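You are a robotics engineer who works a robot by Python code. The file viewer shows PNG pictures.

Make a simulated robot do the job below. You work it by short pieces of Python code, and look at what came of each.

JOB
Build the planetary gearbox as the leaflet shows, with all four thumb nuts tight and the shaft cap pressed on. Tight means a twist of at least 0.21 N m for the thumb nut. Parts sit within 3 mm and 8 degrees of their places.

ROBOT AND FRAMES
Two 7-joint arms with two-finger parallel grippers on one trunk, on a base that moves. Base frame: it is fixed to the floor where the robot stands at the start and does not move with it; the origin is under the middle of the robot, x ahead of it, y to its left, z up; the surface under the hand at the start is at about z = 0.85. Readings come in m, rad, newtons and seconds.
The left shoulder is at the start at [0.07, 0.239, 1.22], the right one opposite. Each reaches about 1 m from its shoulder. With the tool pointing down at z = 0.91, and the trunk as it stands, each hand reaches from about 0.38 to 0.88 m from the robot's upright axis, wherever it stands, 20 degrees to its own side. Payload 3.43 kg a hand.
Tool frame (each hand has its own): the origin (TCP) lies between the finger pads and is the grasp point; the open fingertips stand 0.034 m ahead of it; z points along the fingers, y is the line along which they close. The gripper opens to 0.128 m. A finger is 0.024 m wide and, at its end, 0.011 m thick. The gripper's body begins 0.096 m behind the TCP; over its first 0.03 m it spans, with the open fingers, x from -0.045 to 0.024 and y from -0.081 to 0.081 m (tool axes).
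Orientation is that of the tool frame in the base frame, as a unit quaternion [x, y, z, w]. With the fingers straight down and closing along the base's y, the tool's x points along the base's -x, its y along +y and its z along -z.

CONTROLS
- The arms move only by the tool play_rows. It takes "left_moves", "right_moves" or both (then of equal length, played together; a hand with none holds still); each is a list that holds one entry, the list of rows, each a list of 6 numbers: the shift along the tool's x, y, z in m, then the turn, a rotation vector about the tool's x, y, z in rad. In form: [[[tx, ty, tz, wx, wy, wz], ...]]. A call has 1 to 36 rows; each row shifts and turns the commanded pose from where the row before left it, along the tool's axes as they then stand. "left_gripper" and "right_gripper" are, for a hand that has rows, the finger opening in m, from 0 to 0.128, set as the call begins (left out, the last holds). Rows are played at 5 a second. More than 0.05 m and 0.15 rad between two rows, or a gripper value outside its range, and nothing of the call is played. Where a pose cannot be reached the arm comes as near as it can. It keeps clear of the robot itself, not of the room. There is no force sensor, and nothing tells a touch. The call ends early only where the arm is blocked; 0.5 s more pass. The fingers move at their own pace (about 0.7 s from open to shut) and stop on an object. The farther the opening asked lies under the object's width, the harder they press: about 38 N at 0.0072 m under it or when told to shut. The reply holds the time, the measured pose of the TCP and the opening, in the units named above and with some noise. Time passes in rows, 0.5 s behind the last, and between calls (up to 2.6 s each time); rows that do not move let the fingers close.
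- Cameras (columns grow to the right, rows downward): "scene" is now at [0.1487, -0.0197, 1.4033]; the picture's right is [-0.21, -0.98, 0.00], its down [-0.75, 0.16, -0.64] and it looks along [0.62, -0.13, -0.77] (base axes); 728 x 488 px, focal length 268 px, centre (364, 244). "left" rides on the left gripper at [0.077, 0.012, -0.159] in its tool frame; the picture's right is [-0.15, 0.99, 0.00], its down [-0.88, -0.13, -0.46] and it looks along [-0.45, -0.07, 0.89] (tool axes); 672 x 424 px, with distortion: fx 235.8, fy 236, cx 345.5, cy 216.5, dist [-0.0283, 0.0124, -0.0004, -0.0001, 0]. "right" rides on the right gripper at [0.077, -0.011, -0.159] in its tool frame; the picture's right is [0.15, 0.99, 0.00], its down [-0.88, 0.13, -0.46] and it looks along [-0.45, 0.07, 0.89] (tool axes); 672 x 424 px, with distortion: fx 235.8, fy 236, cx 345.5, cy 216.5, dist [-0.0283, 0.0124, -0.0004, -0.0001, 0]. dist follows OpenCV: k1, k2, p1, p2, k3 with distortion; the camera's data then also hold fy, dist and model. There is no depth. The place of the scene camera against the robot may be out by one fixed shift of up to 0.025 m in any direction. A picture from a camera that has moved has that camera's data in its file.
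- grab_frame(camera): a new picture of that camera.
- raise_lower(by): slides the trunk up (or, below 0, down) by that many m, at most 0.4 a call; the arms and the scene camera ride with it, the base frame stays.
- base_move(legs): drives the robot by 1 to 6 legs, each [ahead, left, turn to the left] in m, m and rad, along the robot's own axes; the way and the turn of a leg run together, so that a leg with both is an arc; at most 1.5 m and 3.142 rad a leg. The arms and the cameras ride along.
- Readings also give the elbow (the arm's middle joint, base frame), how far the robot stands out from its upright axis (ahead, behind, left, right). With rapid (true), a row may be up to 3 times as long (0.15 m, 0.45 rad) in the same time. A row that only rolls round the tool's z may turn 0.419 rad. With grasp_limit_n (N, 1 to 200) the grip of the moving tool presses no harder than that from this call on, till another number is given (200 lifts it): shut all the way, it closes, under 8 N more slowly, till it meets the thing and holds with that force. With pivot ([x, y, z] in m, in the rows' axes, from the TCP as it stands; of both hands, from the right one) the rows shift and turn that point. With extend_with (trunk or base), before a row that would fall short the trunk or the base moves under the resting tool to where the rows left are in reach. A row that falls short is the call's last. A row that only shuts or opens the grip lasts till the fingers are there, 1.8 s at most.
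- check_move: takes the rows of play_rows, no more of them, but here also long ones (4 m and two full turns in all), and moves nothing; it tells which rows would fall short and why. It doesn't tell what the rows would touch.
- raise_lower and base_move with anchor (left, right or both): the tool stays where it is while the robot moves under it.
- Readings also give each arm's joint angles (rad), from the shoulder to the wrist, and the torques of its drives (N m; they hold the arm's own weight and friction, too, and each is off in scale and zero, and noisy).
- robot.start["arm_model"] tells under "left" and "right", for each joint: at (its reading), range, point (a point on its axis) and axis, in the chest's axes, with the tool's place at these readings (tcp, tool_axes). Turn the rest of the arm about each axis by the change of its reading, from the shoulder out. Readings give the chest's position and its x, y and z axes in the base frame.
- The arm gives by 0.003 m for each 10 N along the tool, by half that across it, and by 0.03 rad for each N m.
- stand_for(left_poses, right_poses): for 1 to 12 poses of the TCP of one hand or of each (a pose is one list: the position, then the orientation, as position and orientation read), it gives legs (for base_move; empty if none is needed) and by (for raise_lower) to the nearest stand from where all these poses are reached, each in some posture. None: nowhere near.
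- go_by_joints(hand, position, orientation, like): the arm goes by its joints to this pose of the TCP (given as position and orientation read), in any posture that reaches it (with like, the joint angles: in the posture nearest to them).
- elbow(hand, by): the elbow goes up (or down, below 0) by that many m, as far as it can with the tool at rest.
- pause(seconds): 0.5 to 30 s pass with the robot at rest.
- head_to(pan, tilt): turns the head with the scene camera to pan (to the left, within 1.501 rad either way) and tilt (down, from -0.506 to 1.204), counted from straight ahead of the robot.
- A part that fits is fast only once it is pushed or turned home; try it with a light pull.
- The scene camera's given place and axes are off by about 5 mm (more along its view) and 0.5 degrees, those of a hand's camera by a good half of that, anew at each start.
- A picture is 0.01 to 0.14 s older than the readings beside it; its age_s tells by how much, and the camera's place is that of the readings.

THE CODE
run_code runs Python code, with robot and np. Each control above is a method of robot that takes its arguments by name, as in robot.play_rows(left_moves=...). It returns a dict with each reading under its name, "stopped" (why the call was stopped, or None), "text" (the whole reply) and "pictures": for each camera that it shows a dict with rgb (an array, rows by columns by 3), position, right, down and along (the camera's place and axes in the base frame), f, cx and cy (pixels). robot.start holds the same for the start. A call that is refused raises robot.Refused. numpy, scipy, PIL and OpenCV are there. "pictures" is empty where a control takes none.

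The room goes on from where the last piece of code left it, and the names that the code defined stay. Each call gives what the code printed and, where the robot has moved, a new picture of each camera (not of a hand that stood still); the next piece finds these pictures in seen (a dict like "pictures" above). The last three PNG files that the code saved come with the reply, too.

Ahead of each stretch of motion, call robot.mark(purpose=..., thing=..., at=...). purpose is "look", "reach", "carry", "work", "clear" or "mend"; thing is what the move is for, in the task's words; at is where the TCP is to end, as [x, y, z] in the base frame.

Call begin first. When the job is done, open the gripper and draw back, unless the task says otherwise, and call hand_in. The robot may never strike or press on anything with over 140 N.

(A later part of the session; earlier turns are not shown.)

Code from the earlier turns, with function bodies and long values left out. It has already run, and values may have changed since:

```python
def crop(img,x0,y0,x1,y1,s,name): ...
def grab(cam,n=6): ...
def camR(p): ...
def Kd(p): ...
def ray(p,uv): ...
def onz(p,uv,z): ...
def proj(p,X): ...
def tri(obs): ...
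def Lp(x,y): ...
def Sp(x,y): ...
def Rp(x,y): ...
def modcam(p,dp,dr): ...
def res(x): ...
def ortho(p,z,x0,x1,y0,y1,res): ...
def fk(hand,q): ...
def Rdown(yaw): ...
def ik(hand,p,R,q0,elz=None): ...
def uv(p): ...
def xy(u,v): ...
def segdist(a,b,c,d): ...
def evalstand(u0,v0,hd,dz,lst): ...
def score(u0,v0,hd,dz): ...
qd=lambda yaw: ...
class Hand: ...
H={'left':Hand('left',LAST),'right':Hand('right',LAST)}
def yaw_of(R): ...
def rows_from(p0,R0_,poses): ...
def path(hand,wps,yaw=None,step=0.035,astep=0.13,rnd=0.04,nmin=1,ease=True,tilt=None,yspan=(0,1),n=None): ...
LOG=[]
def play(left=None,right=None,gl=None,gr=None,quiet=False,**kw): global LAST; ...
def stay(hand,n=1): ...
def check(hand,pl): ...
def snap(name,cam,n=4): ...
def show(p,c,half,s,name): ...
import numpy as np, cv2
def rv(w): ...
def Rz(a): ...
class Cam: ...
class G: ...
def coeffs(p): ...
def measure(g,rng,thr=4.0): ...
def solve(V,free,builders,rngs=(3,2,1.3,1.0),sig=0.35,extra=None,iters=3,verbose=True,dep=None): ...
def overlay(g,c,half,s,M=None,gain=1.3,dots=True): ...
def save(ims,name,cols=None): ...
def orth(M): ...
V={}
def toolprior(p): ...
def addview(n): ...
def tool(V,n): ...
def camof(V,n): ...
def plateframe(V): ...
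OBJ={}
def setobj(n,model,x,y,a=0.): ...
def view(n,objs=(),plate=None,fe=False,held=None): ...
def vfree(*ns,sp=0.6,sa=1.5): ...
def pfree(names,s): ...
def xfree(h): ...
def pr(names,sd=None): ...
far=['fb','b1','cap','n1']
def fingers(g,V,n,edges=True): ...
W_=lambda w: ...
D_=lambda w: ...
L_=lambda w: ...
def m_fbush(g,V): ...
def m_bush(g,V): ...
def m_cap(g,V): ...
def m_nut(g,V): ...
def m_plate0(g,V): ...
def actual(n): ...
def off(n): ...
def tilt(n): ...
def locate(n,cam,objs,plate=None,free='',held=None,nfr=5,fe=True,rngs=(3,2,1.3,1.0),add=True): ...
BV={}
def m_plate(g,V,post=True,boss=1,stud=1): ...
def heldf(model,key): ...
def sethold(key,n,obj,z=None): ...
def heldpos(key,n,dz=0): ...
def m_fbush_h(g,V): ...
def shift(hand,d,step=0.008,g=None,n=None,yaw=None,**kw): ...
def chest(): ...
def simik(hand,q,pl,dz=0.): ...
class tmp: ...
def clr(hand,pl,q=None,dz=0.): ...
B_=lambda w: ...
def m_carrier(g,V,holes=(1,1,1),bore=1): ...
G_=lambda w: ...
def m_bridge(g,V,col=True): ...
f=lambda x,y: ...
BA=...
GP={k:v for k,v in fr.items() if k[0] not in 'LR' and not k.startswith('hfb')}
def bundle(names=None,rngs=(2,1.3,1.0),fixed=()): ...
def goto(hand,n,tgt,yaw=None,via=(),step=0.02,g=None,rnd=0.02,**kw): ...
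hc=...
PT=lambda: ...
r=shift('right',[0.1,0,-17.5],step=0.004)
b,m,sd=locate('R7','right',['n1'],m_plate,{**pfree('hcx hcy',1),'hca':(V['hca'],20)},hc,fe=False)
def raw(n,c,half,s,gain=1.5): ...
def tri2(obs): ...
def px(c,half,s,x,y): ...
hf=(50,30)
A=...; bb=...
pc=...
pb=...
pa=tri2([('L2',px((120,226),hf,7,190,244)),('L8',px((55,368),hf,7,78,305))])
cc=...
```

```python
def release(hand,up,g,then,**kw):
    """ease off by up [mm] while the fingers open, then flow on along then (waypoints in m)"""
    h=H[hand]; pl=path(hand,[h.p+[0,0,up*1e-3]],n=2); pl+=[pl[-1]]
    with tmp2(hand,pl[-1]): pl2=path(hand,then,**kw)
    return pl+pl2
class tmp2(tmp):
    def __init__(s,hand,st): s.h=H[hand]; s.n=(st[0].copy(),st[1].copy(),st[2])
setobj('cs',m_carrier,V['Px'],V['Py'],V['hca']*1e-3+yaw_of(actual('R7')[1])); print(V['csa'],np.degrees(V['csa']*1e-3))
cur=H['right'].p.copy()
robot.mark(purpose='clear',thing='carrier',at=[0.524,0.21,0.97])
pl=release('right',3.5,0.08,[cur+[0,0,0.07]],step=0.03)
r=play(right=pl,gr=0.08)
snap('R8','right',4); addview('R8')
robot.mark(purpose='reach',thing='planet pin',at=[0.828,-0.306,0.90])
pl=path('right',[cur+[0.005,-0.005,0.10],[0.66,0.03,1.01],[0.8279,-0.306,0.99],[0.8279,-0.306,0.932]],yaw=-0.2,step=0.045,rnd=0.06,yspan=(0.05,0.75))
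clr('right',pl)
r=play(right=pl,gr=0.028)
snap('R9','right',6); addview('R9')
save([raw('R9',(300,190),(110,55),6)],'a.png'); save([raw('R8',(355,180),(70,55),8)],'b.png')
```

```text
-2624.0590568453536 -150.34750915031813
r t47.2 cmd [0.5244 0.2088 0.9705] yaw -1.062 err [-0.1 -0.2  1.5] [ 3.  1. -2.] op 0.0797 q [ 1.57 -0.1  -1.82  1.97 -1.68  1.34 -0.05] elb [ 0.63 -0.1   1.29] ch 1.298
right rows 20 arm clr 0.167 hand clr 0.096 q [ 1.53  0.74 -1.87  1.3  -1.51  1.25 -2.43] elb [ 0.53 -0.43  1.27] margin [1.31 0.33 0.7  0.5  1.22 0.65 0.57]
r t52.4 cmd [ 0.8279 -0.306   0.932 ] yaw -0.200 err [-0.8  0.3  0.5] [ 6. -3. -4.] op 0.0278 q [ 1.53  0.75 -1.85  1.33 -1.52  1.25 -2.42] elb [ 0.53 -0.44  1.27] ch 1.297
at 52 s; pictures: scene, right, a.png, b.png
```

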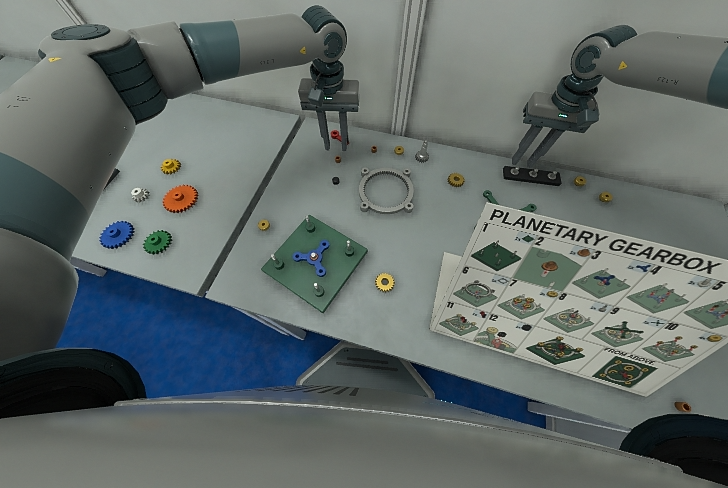

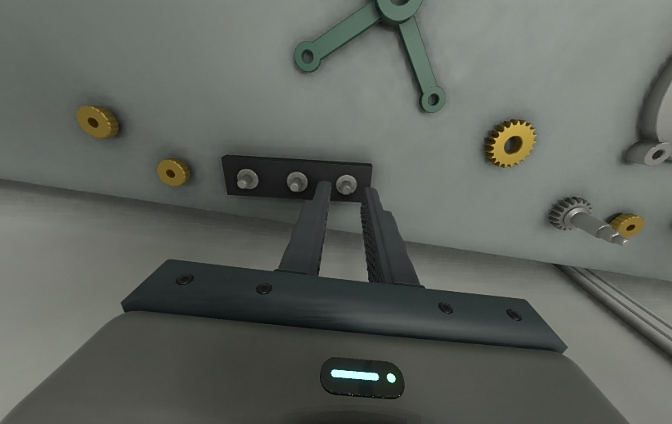

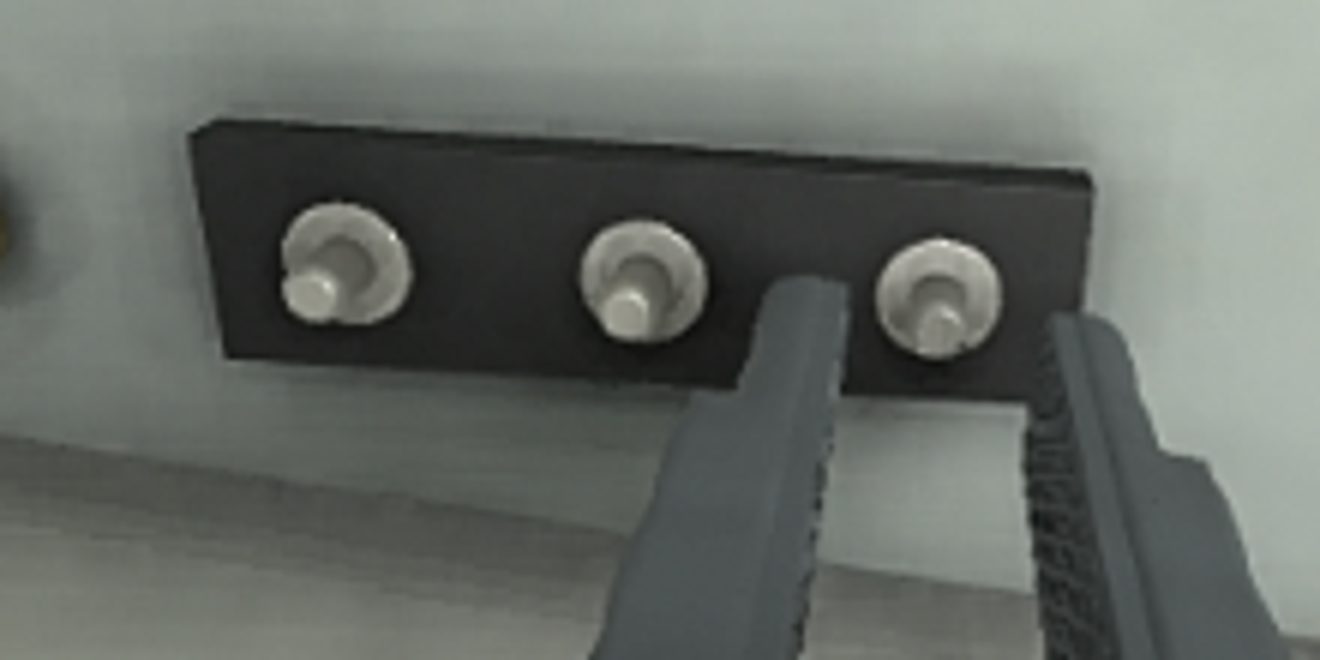

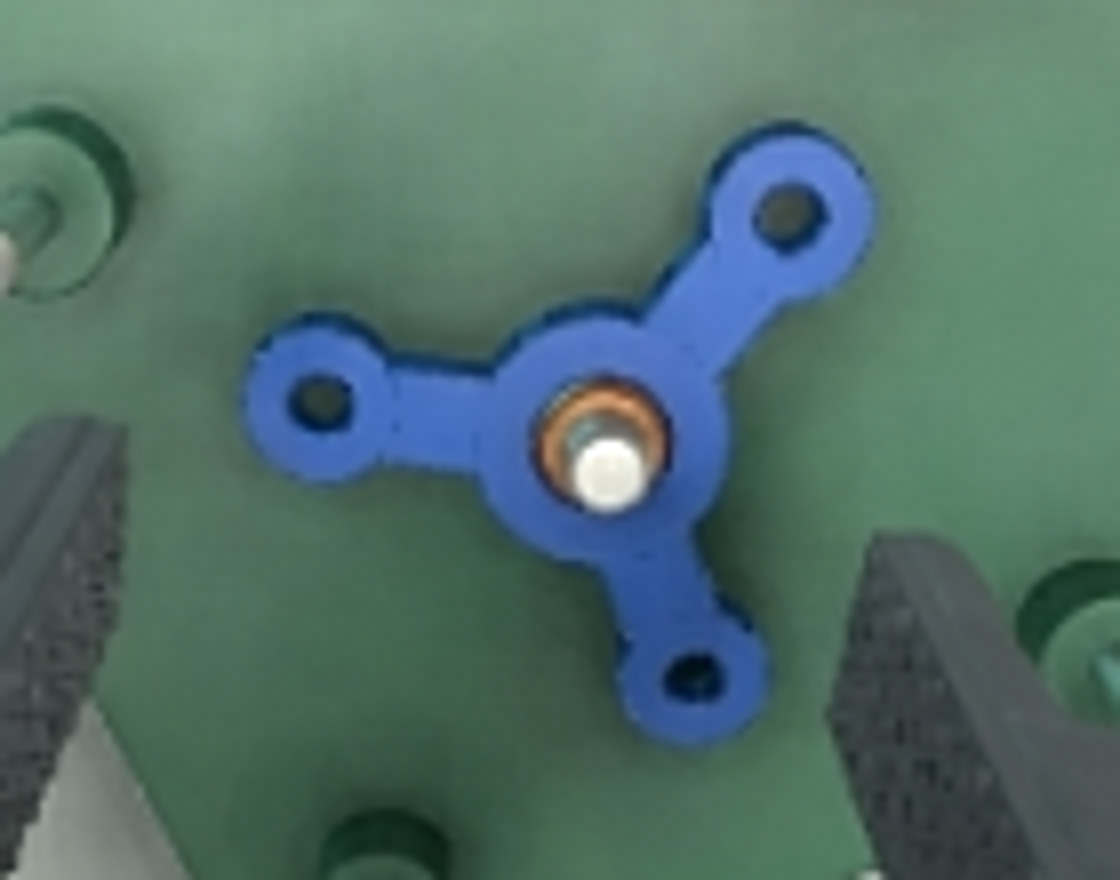

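```python
V.update(pR=10.5,pZ=13.5,pr=4.7,pL=14.5,pt=3.7,hoL=75.,hoW=20.,hoH=11.5)
def m_pin0(g,V,z=0,top=True,col=L_(1)):
    g.cyl(0,0,V['pR'],z-2,z,top=col,bot=0,sil=0,n=28,nm='c'); g.cyl(0,0,V['pr'],z,z+V['pL']-.8,top=0,bot=D_(.3),sil=0,n=16,nm='s')
    if top: g.circ(0,0,z+V['pL'],V['pt'],14,L_(.5),nm='top')
def m_pin(g,V): m_pin0(g,V,V['pZ'])
def m_holder(g,V):
    l,w,h=V['hoL'],V['hoW'],V['hoH']; C=[(l,w),(-l,w),(-l,-w),(l,-w)]
    for i in range(4):
        a,b=C[i],C[(i+1)%4]; n=20 if i%2==0 else 8; g.seg([*a,h],[*b,h],n,D_(1),'e',m=.06); g.seg([*a,0],[*b,0],n,D_(.6),'f',m=.06)
    g.box(-l,l,-w,w,0,h)
c=camof(V,'R9'); f=lambda x,y:px((300,190),(110,55),6,x,y)
ps=[c.onz(f(*p),863.5) for p in ((938,298),(644,281),(347,263))]; print(ps)
for n,p in zip(('pC','pB','pA'),ps): setobj(n,m_pin,p[0],p[1])
setobj('ho',m_holder,ps[1][0],ps[1][1],np.arctan2(*(ps[0]-ps[2])[1::-1]))
for n,u in (('n3',(93,122)),('n4',(171,173))):
    X=c.onz(u,863); setobj(n,m_nut,X[0],X[1]); print(n,X)
pins=['pA','pB','pC','ho']
b9=view('R9',pins+['br','n3','n4'],None,True)
f1={**pfree([o+a for o in pins+['n3','n4'] for a in 'xy'],3),'hoa':(V['hoa'],20),**pfree('pR pr pt hoL hoW',1.5),**pfree('pZ pL hoH',2)}
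solve(V,{**f1,**vfree('R9')},[b9],rngs=(4,3,2,1.3))
GP.update(f1); GP.update(gH=(16,1),gR=(17.8,.7),gi=(8.2,.5))
BA['R9']=b9; BA['R3']=view('R3',['car','br','n3']+pins,None,True); BA['R4']=view('R4',['car','br']+pins,None,True); BA['L2']=view('L2',far+['br','n3','n4']+pins,m_plate,True)
BA['L13']=view('L13',['n1','br']+pins,m_plate,True)
sd,M=bundle(rngs=(2,1.5,1.0))
pr(list(f1)+'Xrx Xry Xrz Xra Xrb Xrc tz Pt gH gR gi gT'.split(),sd); print(off('R9')*1e3,tilt('R9'))
save([overlay(b9(V),(300,190),(110,55),6,M['R9']),overlay(BA['R3'](V),(525,280),(110,30),6,M['R3'])],'a.png',1)
```

```text
[array([ 827.9567, -306.0087,  863.5   ]), array([ 821.9945, -355.1221,  863.5   ]), array([ 815.8098, -404.3399,  863.5   ])]
n3 [ 754.9041 -531.8987  863.    ]
n4 [ 805.6941 -479.919   863.    ]
fit n [490] rms [0.45]
fit n [882, 1252, 416, 414, 363, 268, 263, 246, 785, 319, 339, 641, 1100, 630, 421, 445, 505] rms [0.31, 0.3, 0.28, 0.35, 0.31, 0.27, 0.27, 0.27, 0.3, 0.31, 0.33, 0.29, 0.3, 0.24, 0.26, 0.33, 0.37]
20 s
pAx=816.05(0.30) pAy=-405.24(0.29) pBx=822.24(0.29) pBy=-355.79(0.26) pCx=828.33(0.28) pCy=-306.06(0.25) hox=824.14(0.29) hoy=-358.03(0.27) n3x=754.52(0.34) n3y=-533.28(0.39) n4x=805.55(0.33) n4y=-481.67(0.35) hoa=1449.55(1.25) pR=10.61(0.03) pr=4.88(0.11) pt=4.04(0.09) hoL=78.11(0.11) hoW=22.40(0.06) pZ=13.56(0.12) pL=14.57(0.15) hoH=0.01(0.12) Xrx=1.53(0.17) Xry=-0.71(0.14) Xrz=0.52(0.22) Xra=0.28(0.59) Xrb=-1.99(0.78) Xrc=0.23(0.60) tz=849.72(0.29) Pt=15.70(0.21) gH=16.57(0.13) gR=17.78(0.08) gi=8.17(0.06) gT=6.50(0.12)
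[-1.4042 -0.5605  1.176 ] [ 3.8352 -1.9682 -4.226 ]
at 52 s; pictures: a.png
```

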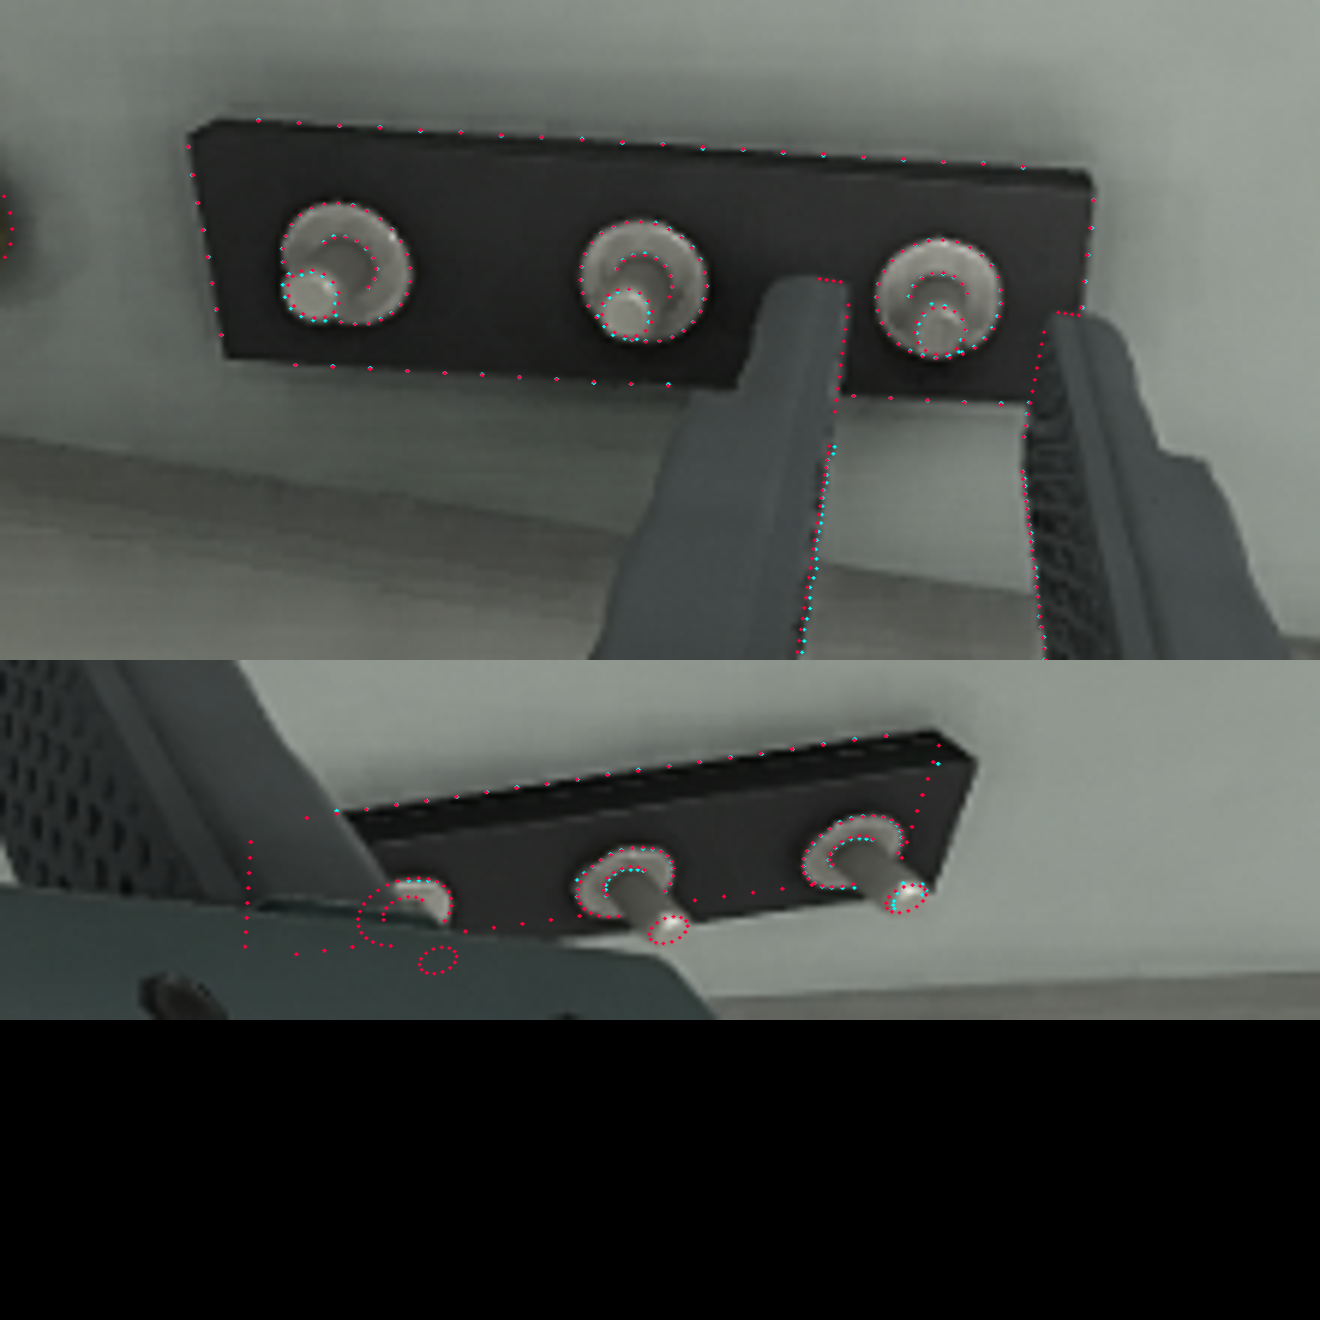

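```python
pins=['pA','pB','pC']
for k in ('hox','hoy','hoa','hoL','hoW','hoH'): GP.pop(k)
BA['R9']=view('R9',pins+['br','n3','n4'],None,True); BA['R3']=view('R3',['car','br','n3']+pins,None,True); BA['R4']=view('R4',['car','br']+pins,None,True); BA['L2']=view('L2',far+['br','n3','n4']+pins,m_plate,True); BA['L13']=view('L13',['n1','br']+pins,m_plate,True)
# seated carrier
V['csz']=4.5
def m_cs(g,V,**k):
    g.frame([V['csx'],V['csy'],V['tz']+V['Pt']+V['csz']],Rz(V['csa']*1e-3),'cs:'); m_carrier(g,V,**k)
def m_asm(g,V): m_plate(g,V); m_cs(g,V,bore=0)
BA['R8']=view('R8',['n1'],m_asm,True); GP.update({'csx':(V['Px'],1),'csy':(V['Py'],1),'csa':(V['csa'],20),'csz':(4.5,1)})
BA['R6']=BV['R6']; BA['R7']=BV['R7']
sd,M=bundle(rngs=(2,1.3,1.0))
pr('pCx pCy pZ pL csx csy csz csa Px Py Pt tz Xrx Xry Xrz Xrb hcz',sd)
r=goto('right','R9',[V['pCx'],V['pCy'],V['tz']+V['pZ']+35.7],step=0.012,g=0.024)
b,m,sd=locate('R10','right',pins+['br','n3','n4'],fe=False); BA['R10']=b
sethold('hp','R10','pC',V['tz']+V['pZ'])
save([overlay(b(V),(320,200),(70,45),8,m,gain=1.6)],'a.png')
```

```text
fit n [882, 1159, 417, 414, 362, 267, 262, 245, 748, 320, 336, 644, 1099, 586, 406, 444, 392, 592, 462, 457] rms [0.31, 0.31, 0.28, 0.35, 0.31, 0.27, 0.25, 0.27, 0.28, 0.31, 0.31, 0.3, 0.3, 0.23, 0.26, 0.33, 0.37, 0.28, 0.33, 0.32]
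21 s
pCx=828.41(0.28) pCy=-306.19(0.25) pZ=13.20(0.21) pL=13.59(0.11) csx=538.59(0.20) csy=216.00(0.18) csz=5.22(0.40) csa=-2625.17(1.44) Px=539.03(0.17) Py=215.84(0.15) Pt=15.67(0.20) tz=849.87(0.29) Xrx=1.48(0.15) Xry=-0.67(0.12) Xrz=0.45(0.21) Xrb=-1.49(0.61) hcz=34.84(0.31)
r t53.8 cmd [ 0.8296 -0.3056  0.8976] yaw -0.200 err [-2.   1.   1.9] [ 0.  0. -2.] op 0.024 q [ 1.48  0.73 -1.86  1.29 -1.55  1.21 -2.42] elb [ 0.53 -0.43  1.26] ch 1.297
fit n [317] rms [0.34]
R10 off [-1.64  0.4   2.02] tilt [-0.6 -0.2 -2.3] at [ 827.99 -305.17  899.6 ]
hp [-0.6114 -0.9005 36.5345]
at 54 s; pictures: scene, right, a.png
```

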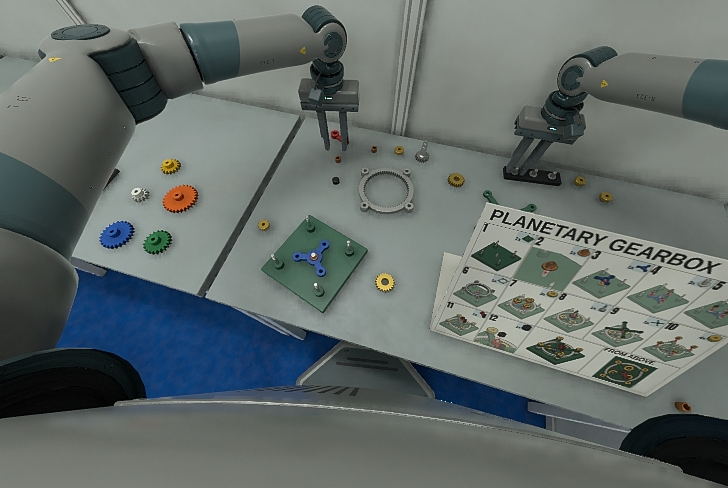

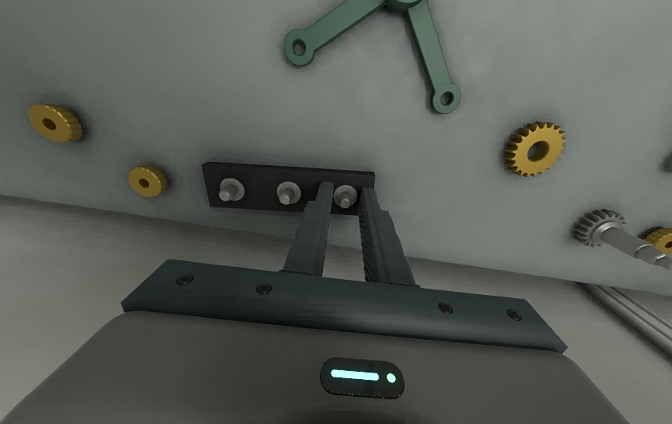

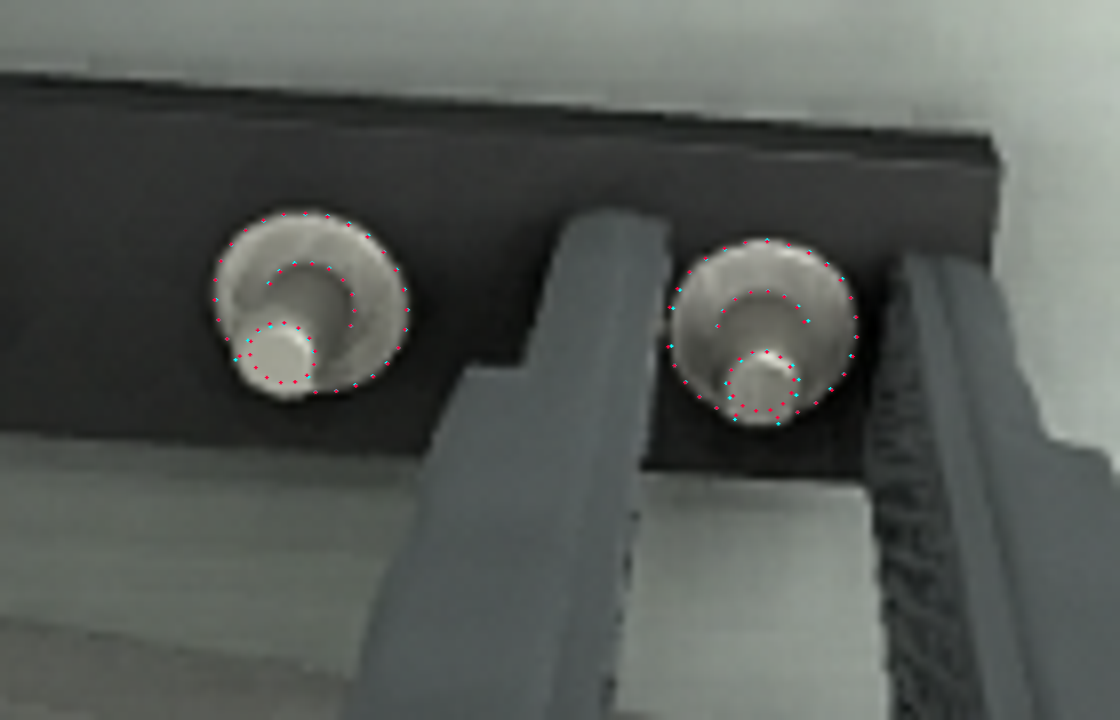

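```python
V.update(pL=15.3,pt=4.2); GP.pop('pL'); GP.pop('pt')
def m_pin(g,V): m_pin0(g,V,V['pZ'],top=False)
for k in pins: OBJ[k]=m_pin
def m_pin_h(g,V): m_pin0(g,V,0,top=False,col=(1,'ngreen'))
def hole(k): a=V['csa']*1e-3+k*2*np.pi/3; return np.array([V['csx']+39*np.cos(a),V['csy']+39*np.sin(a)])
def grip(hand,key,dz=0,lim=20,x=False):
    """close while shifting the hand so that the part sits centred in y"""
    R=H[hand].R; d=R@np.array([V[key+'x'] if x else 0,V[key+'y'],0])+[0,0,dz]; V[key+'y']=0.; V[key+'z']+=dz
    if x: V[key+'x']=0.
    pl=path(hand,[H[hand].p+d*1e-3],n=1); pl+=pl*3
    return play(**{hand:pl,'g'+hand[0]:0.0},grasp_limit_n=lim)
r=grip('right','hp',dz=-0.7)
snap('R11','right',4); addview('R11')
def carry_pin(k):
    robot.mark(purpose='carry',thing='planet pin',at=[*(hole(k)*1e-3),0.917])
    cur=H['right'].p.copy(); t=hole(k)*1e-3+[0.0005,-0.001]
    pl=path('right',[cur+[0,0,0.015]],n=3,ease=False)
    with tmp2('right',pl[-1]): pl+=path('right',[cur+[0,0,0.10],[0.66,0.03,1.01],[*t,0.995],[*t,0.933]],step=0.045,rnd=0.055)
    clr('right',pl); return play(right=pl)
if 0.006<r['right_opening']<0.012:
    r=carry_pin(1)
    def m_asm1(g,V): m_plate(g,V); m_cs(g,V,bore=0)
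    hp=heldf(m_pin_h,'hp')
    b,m,sd=locate('R12','right',['n1'],m_asm1,{**pfree('hpx hpy',.7),'csa':(V['csa'],10)},hp,fe=False); pr('hpx hpy hpz csa',sd)
    print('err',np.r_[hole(1),881.5]-heldpos('hp','R12'))
    save([overlay(b(V),(345,180),(100,80),6,m,gain=1.6)],'a.png'); save([raw('R12',(345,195),(35,30),10,2.2),raw('R11',(345,195),(35,30),10,2.2)],'b.png')
```

```text
r t54.6 cmd [ 0.8294 -0.3064  0.8969] yaw -0.200 err [-0.7  0.4  2.9] [ 2.  4. -0.] op 0.0086 q [ 1.47  0.73 -1.86  1.28 -1.54  1.21 -2.43] elb [ 0.53 -0.43  1.25] ch 1.297
right rows 23 arm clr 0.152 hand clr 0.104 q [ 1.51 -0.05 -1.87  1.85 -1.71  1.3  -1.07] elb [ 0.64 -0.12  1.26] margin [1.32 0.36 0.7  0.56 1.15 0.65 0.56]
r t60.4 cmd [0.5727 0.1953 0.933 ] yaw -0.200 err [-0.3  1.4  2.8] [ 0.  4. -0.] op 0.0082 q [ 1.52 -0.05 -1.87  1.86 -1.71  1.3  -1.06] elb [ 0.63 -0.12  1.27] ch 1.298
fit n [456] rms [0.31]
R12 off [-1.25  1.3   2.41] tilt [-1.   3.1 -3. ] at [571.47 196.55 935.41]
hpx=-0.28(0.20) hpy=0.12(0.54) hpz=35.83 csa=-2622.87(1.26)
err [  0.6034  -0.2425 -18.0745]
at 60 s; pictures: scene, right, a.png, b.png
```

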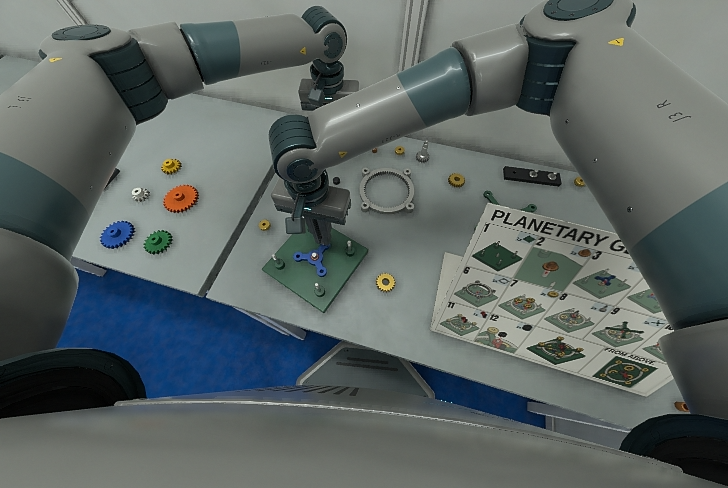

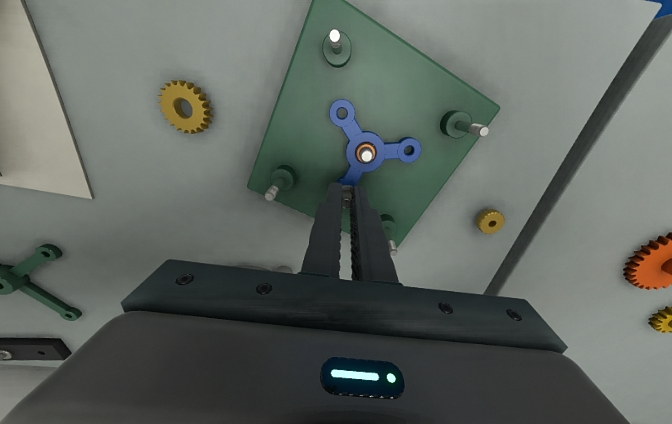

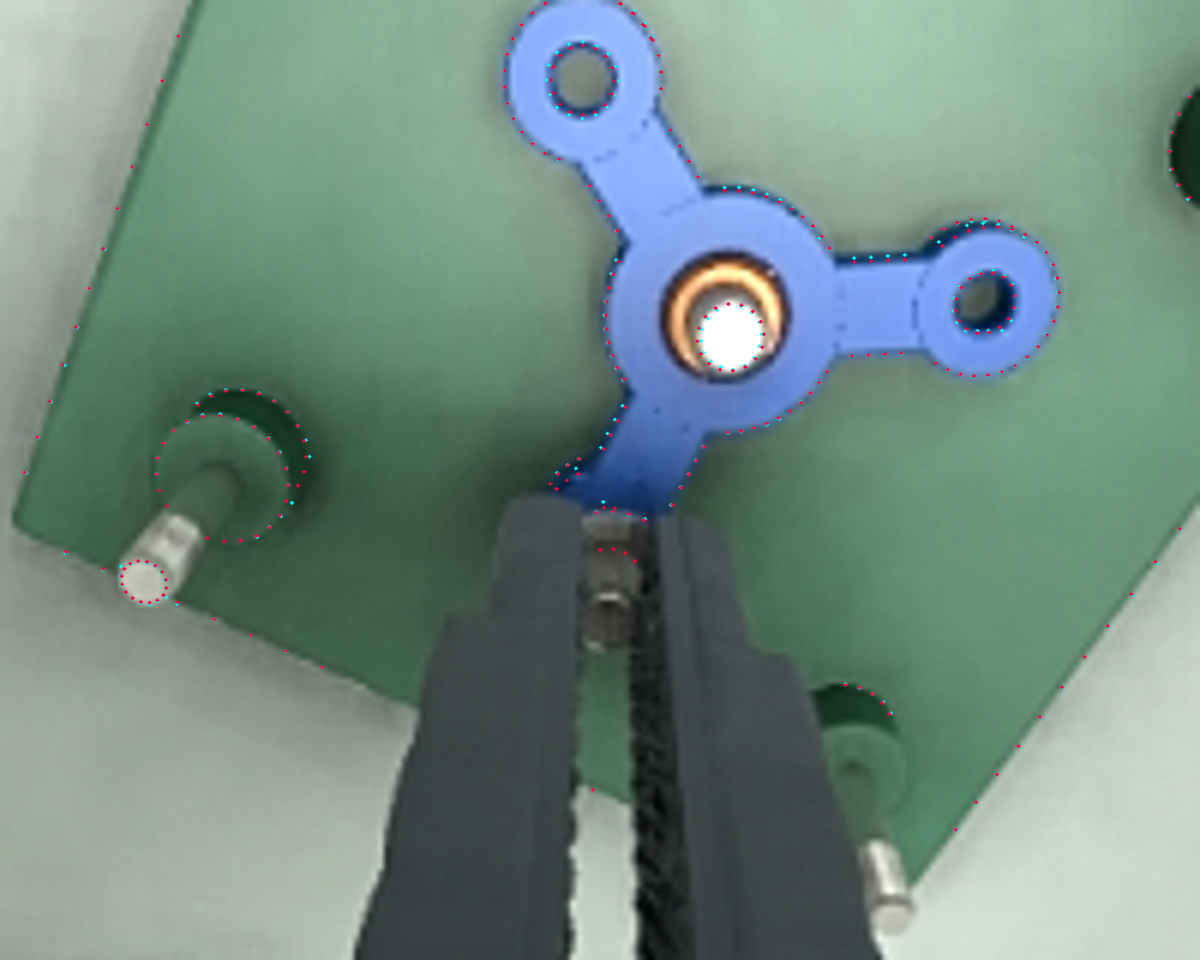

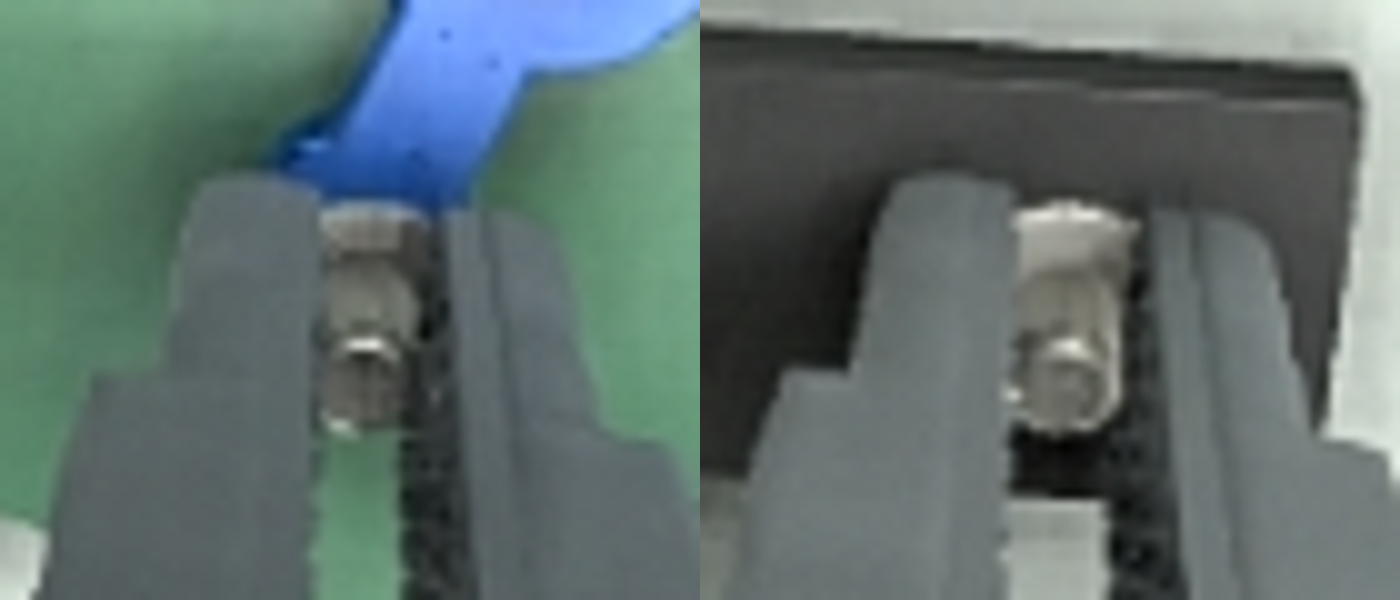

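```python
def m_pin_h(g,V):
    g.circ(0,0,0,V['pR'],64,L_(1),nm='c'); g.cyl(0,0,V['pr'],0,V['pL'],top=0,bot=0,sil=0)
def pinhold(n,obj,others):
    b=view(n,others+['br','n3','n4'],None,False); solve(V,vfree(n,sp=.8,sa=1.8),[b]); sethold('hp',n,obj,V['tz']+V['pZ'])
    V['hpy']=0.; b=view(n,[],None,False,heldf(m_pin_h,'hp')); sd,M=solve(V,pfree('hpx',.7),[b],rngs=(1.5,1)); pr('hpx hpy hpz',sd)
pinhold('R11','pC',['pA','pB'])
def m_asm1(g,V): m_plate(g,V); m_cs(g,V,bore=0)
def look_pin(n,k,z):
    b,m,sd=locate(n,'right',['n1'],m_asm1,{'csa':(V['csa'],10),'csx':(V['csx'],.3),'csy':(V['csy'],.3)},None,fe=False)
    e=np.r_[hole(k),z]-heldpos('hp',n); print('err',e,'csa %.1f'%V['csa'],'cs',V['csx']-V['Px'],V['csy']-V['Py']); return e,b,m
ZC=V['tz']+V['Pt']+V['csz']+V['cT']; print('carrier top',ZC)
d=np.r_[hole(1),ZC+2.5+11]-heldpos('hp','R12'); print(d)
r=shift('right',d,step=0.004)
e,b,m=look_pin('R13',1,ZC+2.5)
save([raw('R13',(345,195),(35,30),10,2.2)],'a.png')
```

```text
fit n [254] rms [0.37]
hp [ 0.095   0.0581 35.8643]
fit n [8] rms [0.14]
hpx=-0.44(0.12) hpy=0.00 hpz=35.86
carrier top 878.5628715668345
[ 0.4703 -0.093  -7.4816]
r t61.4 cmd [0.5732 0.1952 0.9255] yaw -0.200 err [-1.   0.9  0.6] [ 0.  4. -0.] op 0.0082 q [ 1.51 -0.05 -1.88  1.85 -1.72  1.3  -1.06] elb [ 0.63 -0.13  1.26] ch 1.298
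fit n [451] rms [0.28]
R13 off [-1.18  0.39  2.28] tilt [-0.8  2.8 -3. ] at [572.01 195.55 927.8 ]
err [ -0.1799   0.7407 -10.8675] csa -2623.8 cs -0.5204513220445506 0.028320332654971025
at 61 s; pictures: scene, right, a.png
```

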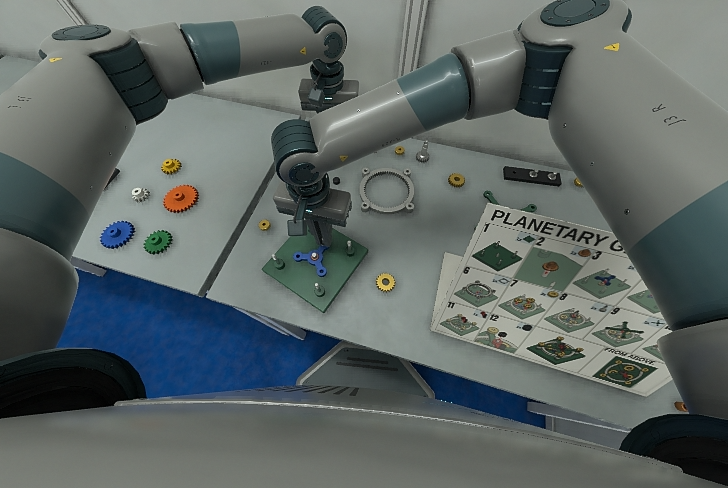

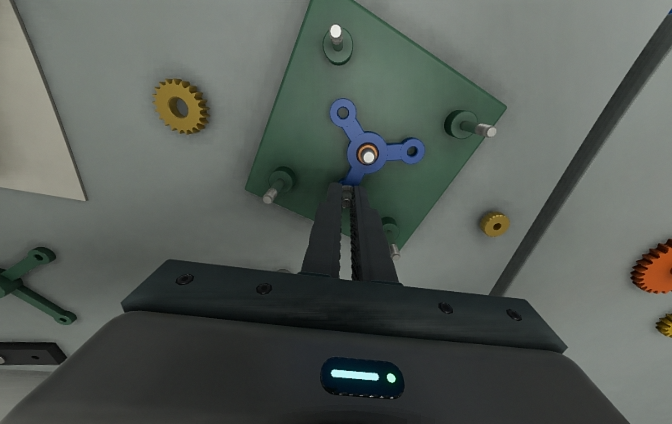

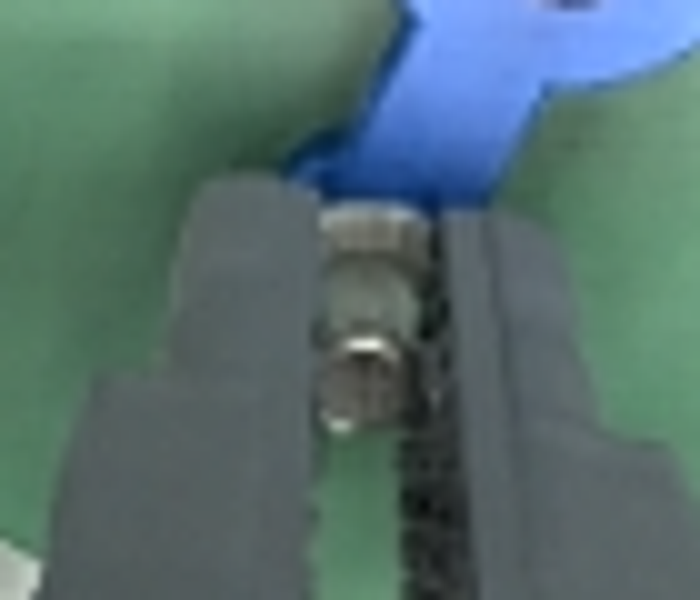

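```python
robot.mark(purpose='work',thing='planet pin into the carrier',at=[*(hole(1)*1e-3),0.917])
def insert(hand,e,dz,step=0.003,first=1.0,**kw):
    cur=H[hand].p.copy(); pl=path(hand,[cur+np.array([e[0],e[1],-first])*1e-3],n=1)
    with tmp2(hand,pl[-1]): pl+=path(hand,[cur+np.array([e[0],e[1],-dz])*1e-3],step=step,ease=False)
    return play(**{hand:pl},**kw)
r=insert('right',e,8)
e,b,m=look_pin('R14',1,ZC+2.5); print(r['right_joint torques'],LOG[-2][8])
save([raw('R14',(345,195),(35,30),10,2.2)],'a.png')
```

```text
r t62.6 cmd [0.573  0.1959 0.9175] yaw -0.200 err [-0.8  1.7  2.9] [ 0.  4. -0.] op 0.0082 q [ 1.49 -0.05 -1.89  1.84 -1.74  1.29 -1.06] elb [ 0.63 -0.12  1.26] ch 1.298
fit n [449] rms [0.3]
R14 off [-0.87  1.13  2.37] tilt [-0.4  3.4 -3.2] at [572.14 197.04 919.89]
err [-0.16    0.0425 -2.9629] csa -2606.3 cs -0.7336301234868188 0.23958715872953462
[23.05, -0.43, 11.33, 0.28, 0.03, 0.12, -0.33] [23.17, -0.08, 12.43, 0.4, 0.2, -0.01, -0.39]
at 63 s; pictures: scene, right, a.png
```

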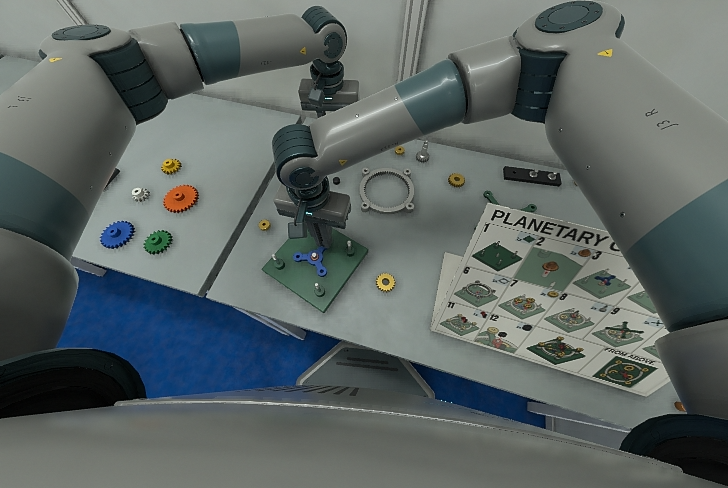

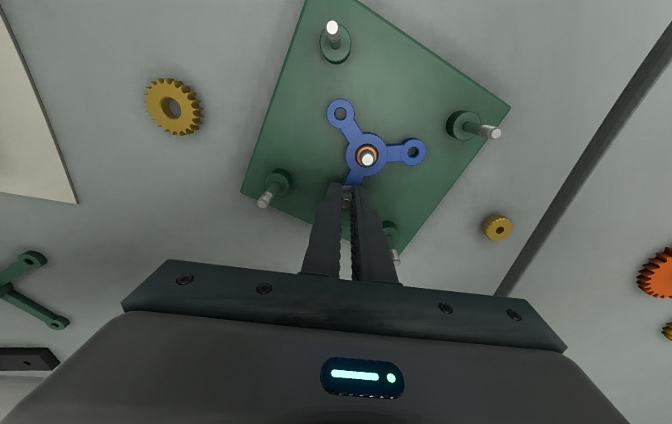

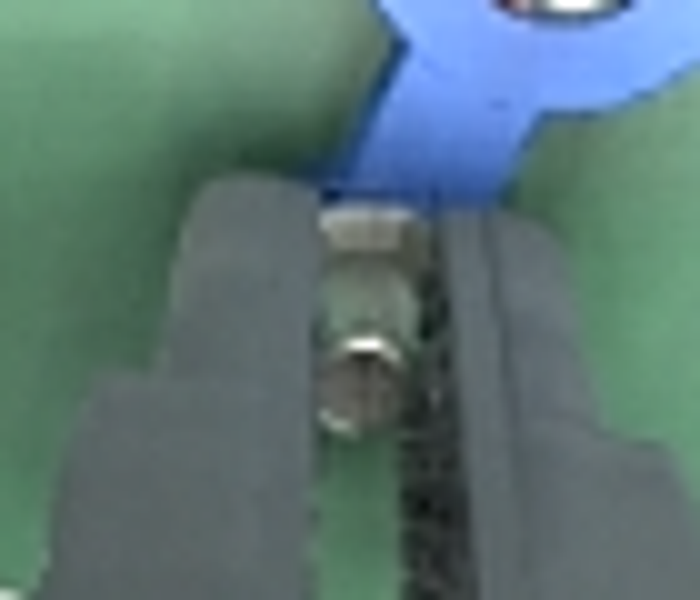

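```python
r=shift('right',[0,0,-6],step=0.003)
e,b,m=look_pin('R15',1,ZC+2.5); print(r['right_joint torques'])
save([raw('R15',(345,195),(35,30),10,2.2),overlay(b(V),(370,150),(58,50),6,m,gain=1.6)],'a.png')
```

```text
r t63.5 cmd [0.573  0.1959 0.9115] yaw -0.200 err [ 0.1 -0.3  3.4] [ 2.  4. -0.] op 0.0082 q [ 1.49 -0.05 -1.89  1.84 -1.74  1.29 -1.06] elb [ 0.63 -0.12  1.25] ch 1.298
fit n [426] rms [0.36]
R15 off [-0.44  0.16  3.95] tilt [ 0.4  2.6 -2.7] at [572.57 196.07 915.47]
err [ 0.0324 -0.0593  1.4565] csa -2624.1 cs 0.26371303393807466 -0.2010436140043339
[21.51, -0.39, 10.15, 0.39, 0.1, -0.01, -0.42]
at 63 s; pictures: scene, right, a.png
```

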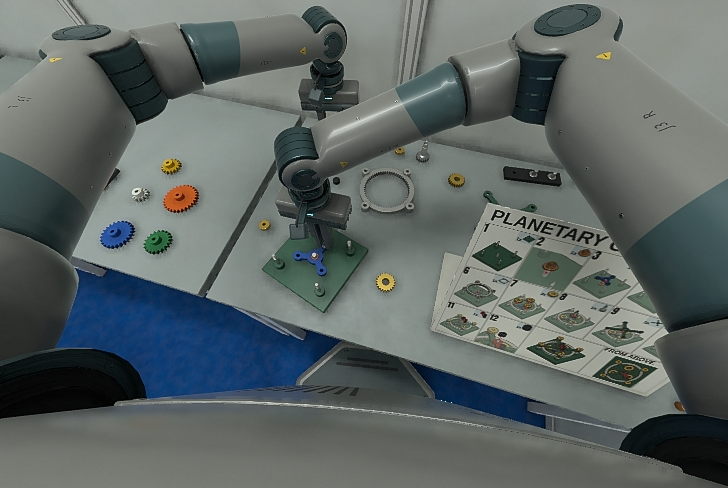

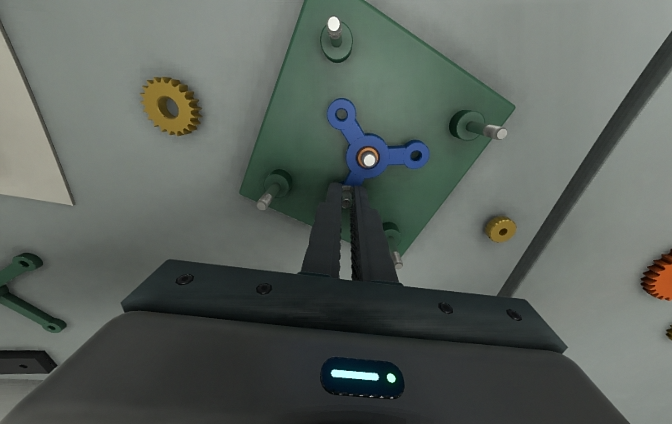

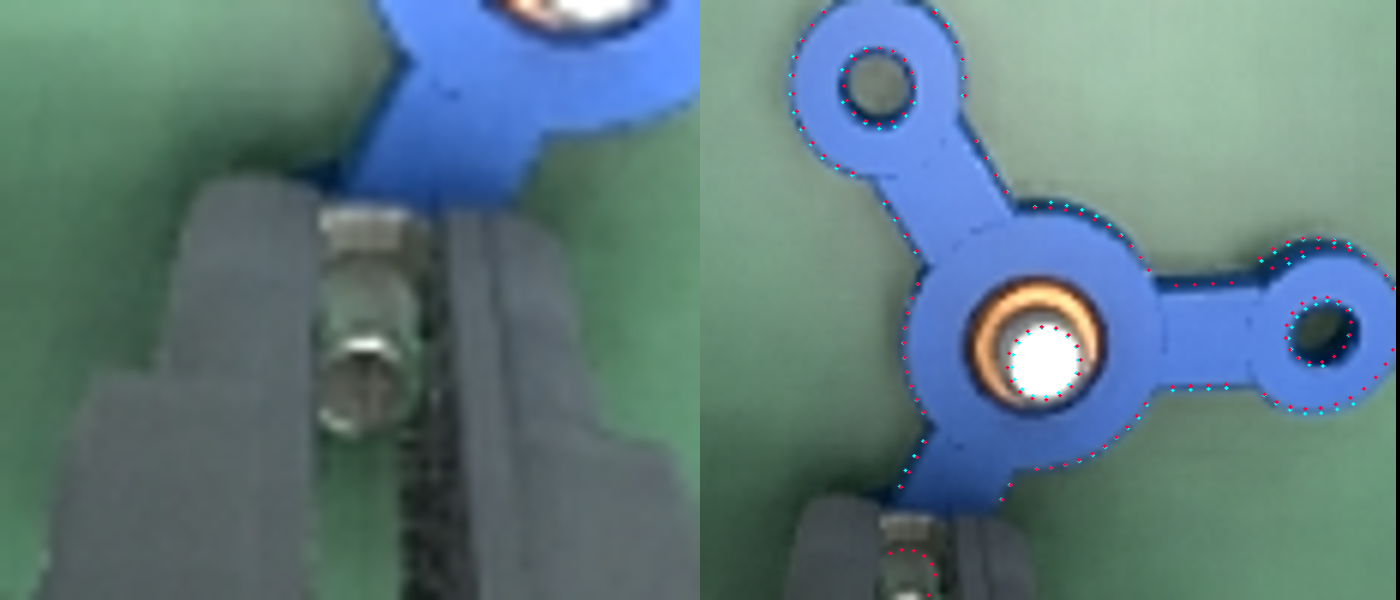

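```python
def clear(hand,thing,up,g,dz=0.055):
    cur=H[hand].p.copy(); robot.mark(purpose='clear',thing=thing,at=list(cur+[0,0,dz]))
    return play(**{hand:release(hand,up,g,[cur+[0,0,dz]],step=0.03),'g'+hand[0]:g})
r=clear('right','planet pin',3.0,0.026)
V['pS']=2.5
SEAT={}
def m_asm2(g,V):
    m_plate(g,V); m_cs(g,V,bore=0,holes=[0 if k in SEAT else 1 for k in range(3)])
    for k,what in SEAT.items():
        a=V['csa']*1e-3+k*2*np.pi/3; g.frame([V['csx']+39*np.cos(a),V['csy']+39*np.sin(a),V['tz']+V['Pt']+V['csz']+V['cT']+V['pS']],None,'pin%d:'%k)
        g.cyl(0,0,V['pR'],-2,0,top=(1,'nblue') if False else L_(.5),bot=0,sil=0,n=24,nm='c')
        if what=='pin': g.cyl(0,0,V['pr'],0,V['pL'],top=0,bot=D_(.3),sil=0,n=16,nm='s'); g.circ(0,0,V['pL'],V['pt'],14,L_(.4),nm='top')
        else: g.cyl(0,0,V['pr'],0,V['pL'],top=0,bot=0,sil=0); g.cyl(0,0,V['buR'],0,V['buH'],top=W_(1),bot=W_(.5),sil=W_(.5),nm='bu')
SEAT[1]='pin'
b,m,sd=locate('R16','right',['n1'],m_asm2,{'csa':(V['csa'],10),'csx':(V['csx'],.5),'csy':(V['csy'],.5),'pS':(2.5,2)},None,fe=True); pr('csa csx csy pS',sd)
save([overlay(b(V),(355,165),(58,55),6,m,gain=1.6),raw('R16',(355,165),(58,55),6)],'a.png')
```

```text
r t65.2 cmd [0.573  0.1959 0.9665] yaw -0.200 err [-0.1 -0.1  0.8] [ 0.  4. -0.] op 0.0258 q [ 1.56 -0.04 -1.82  1.88 -1.66  1.34 -1.06] elb [ 0.64 -0.13  1.28] ch 1.298
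fit n [593] rms [0.3]
R16 off [-0.8   0.21  0.86] tilt [ 0.4  3.  -3.5] at [572.21 196.12 967.37]
csa=-2544.15(1.33) csx=538.29(0.06) csy=216.06(0.06) pS=2.85(0.46)
at 65 s; pictures: scene, right, a.png
```

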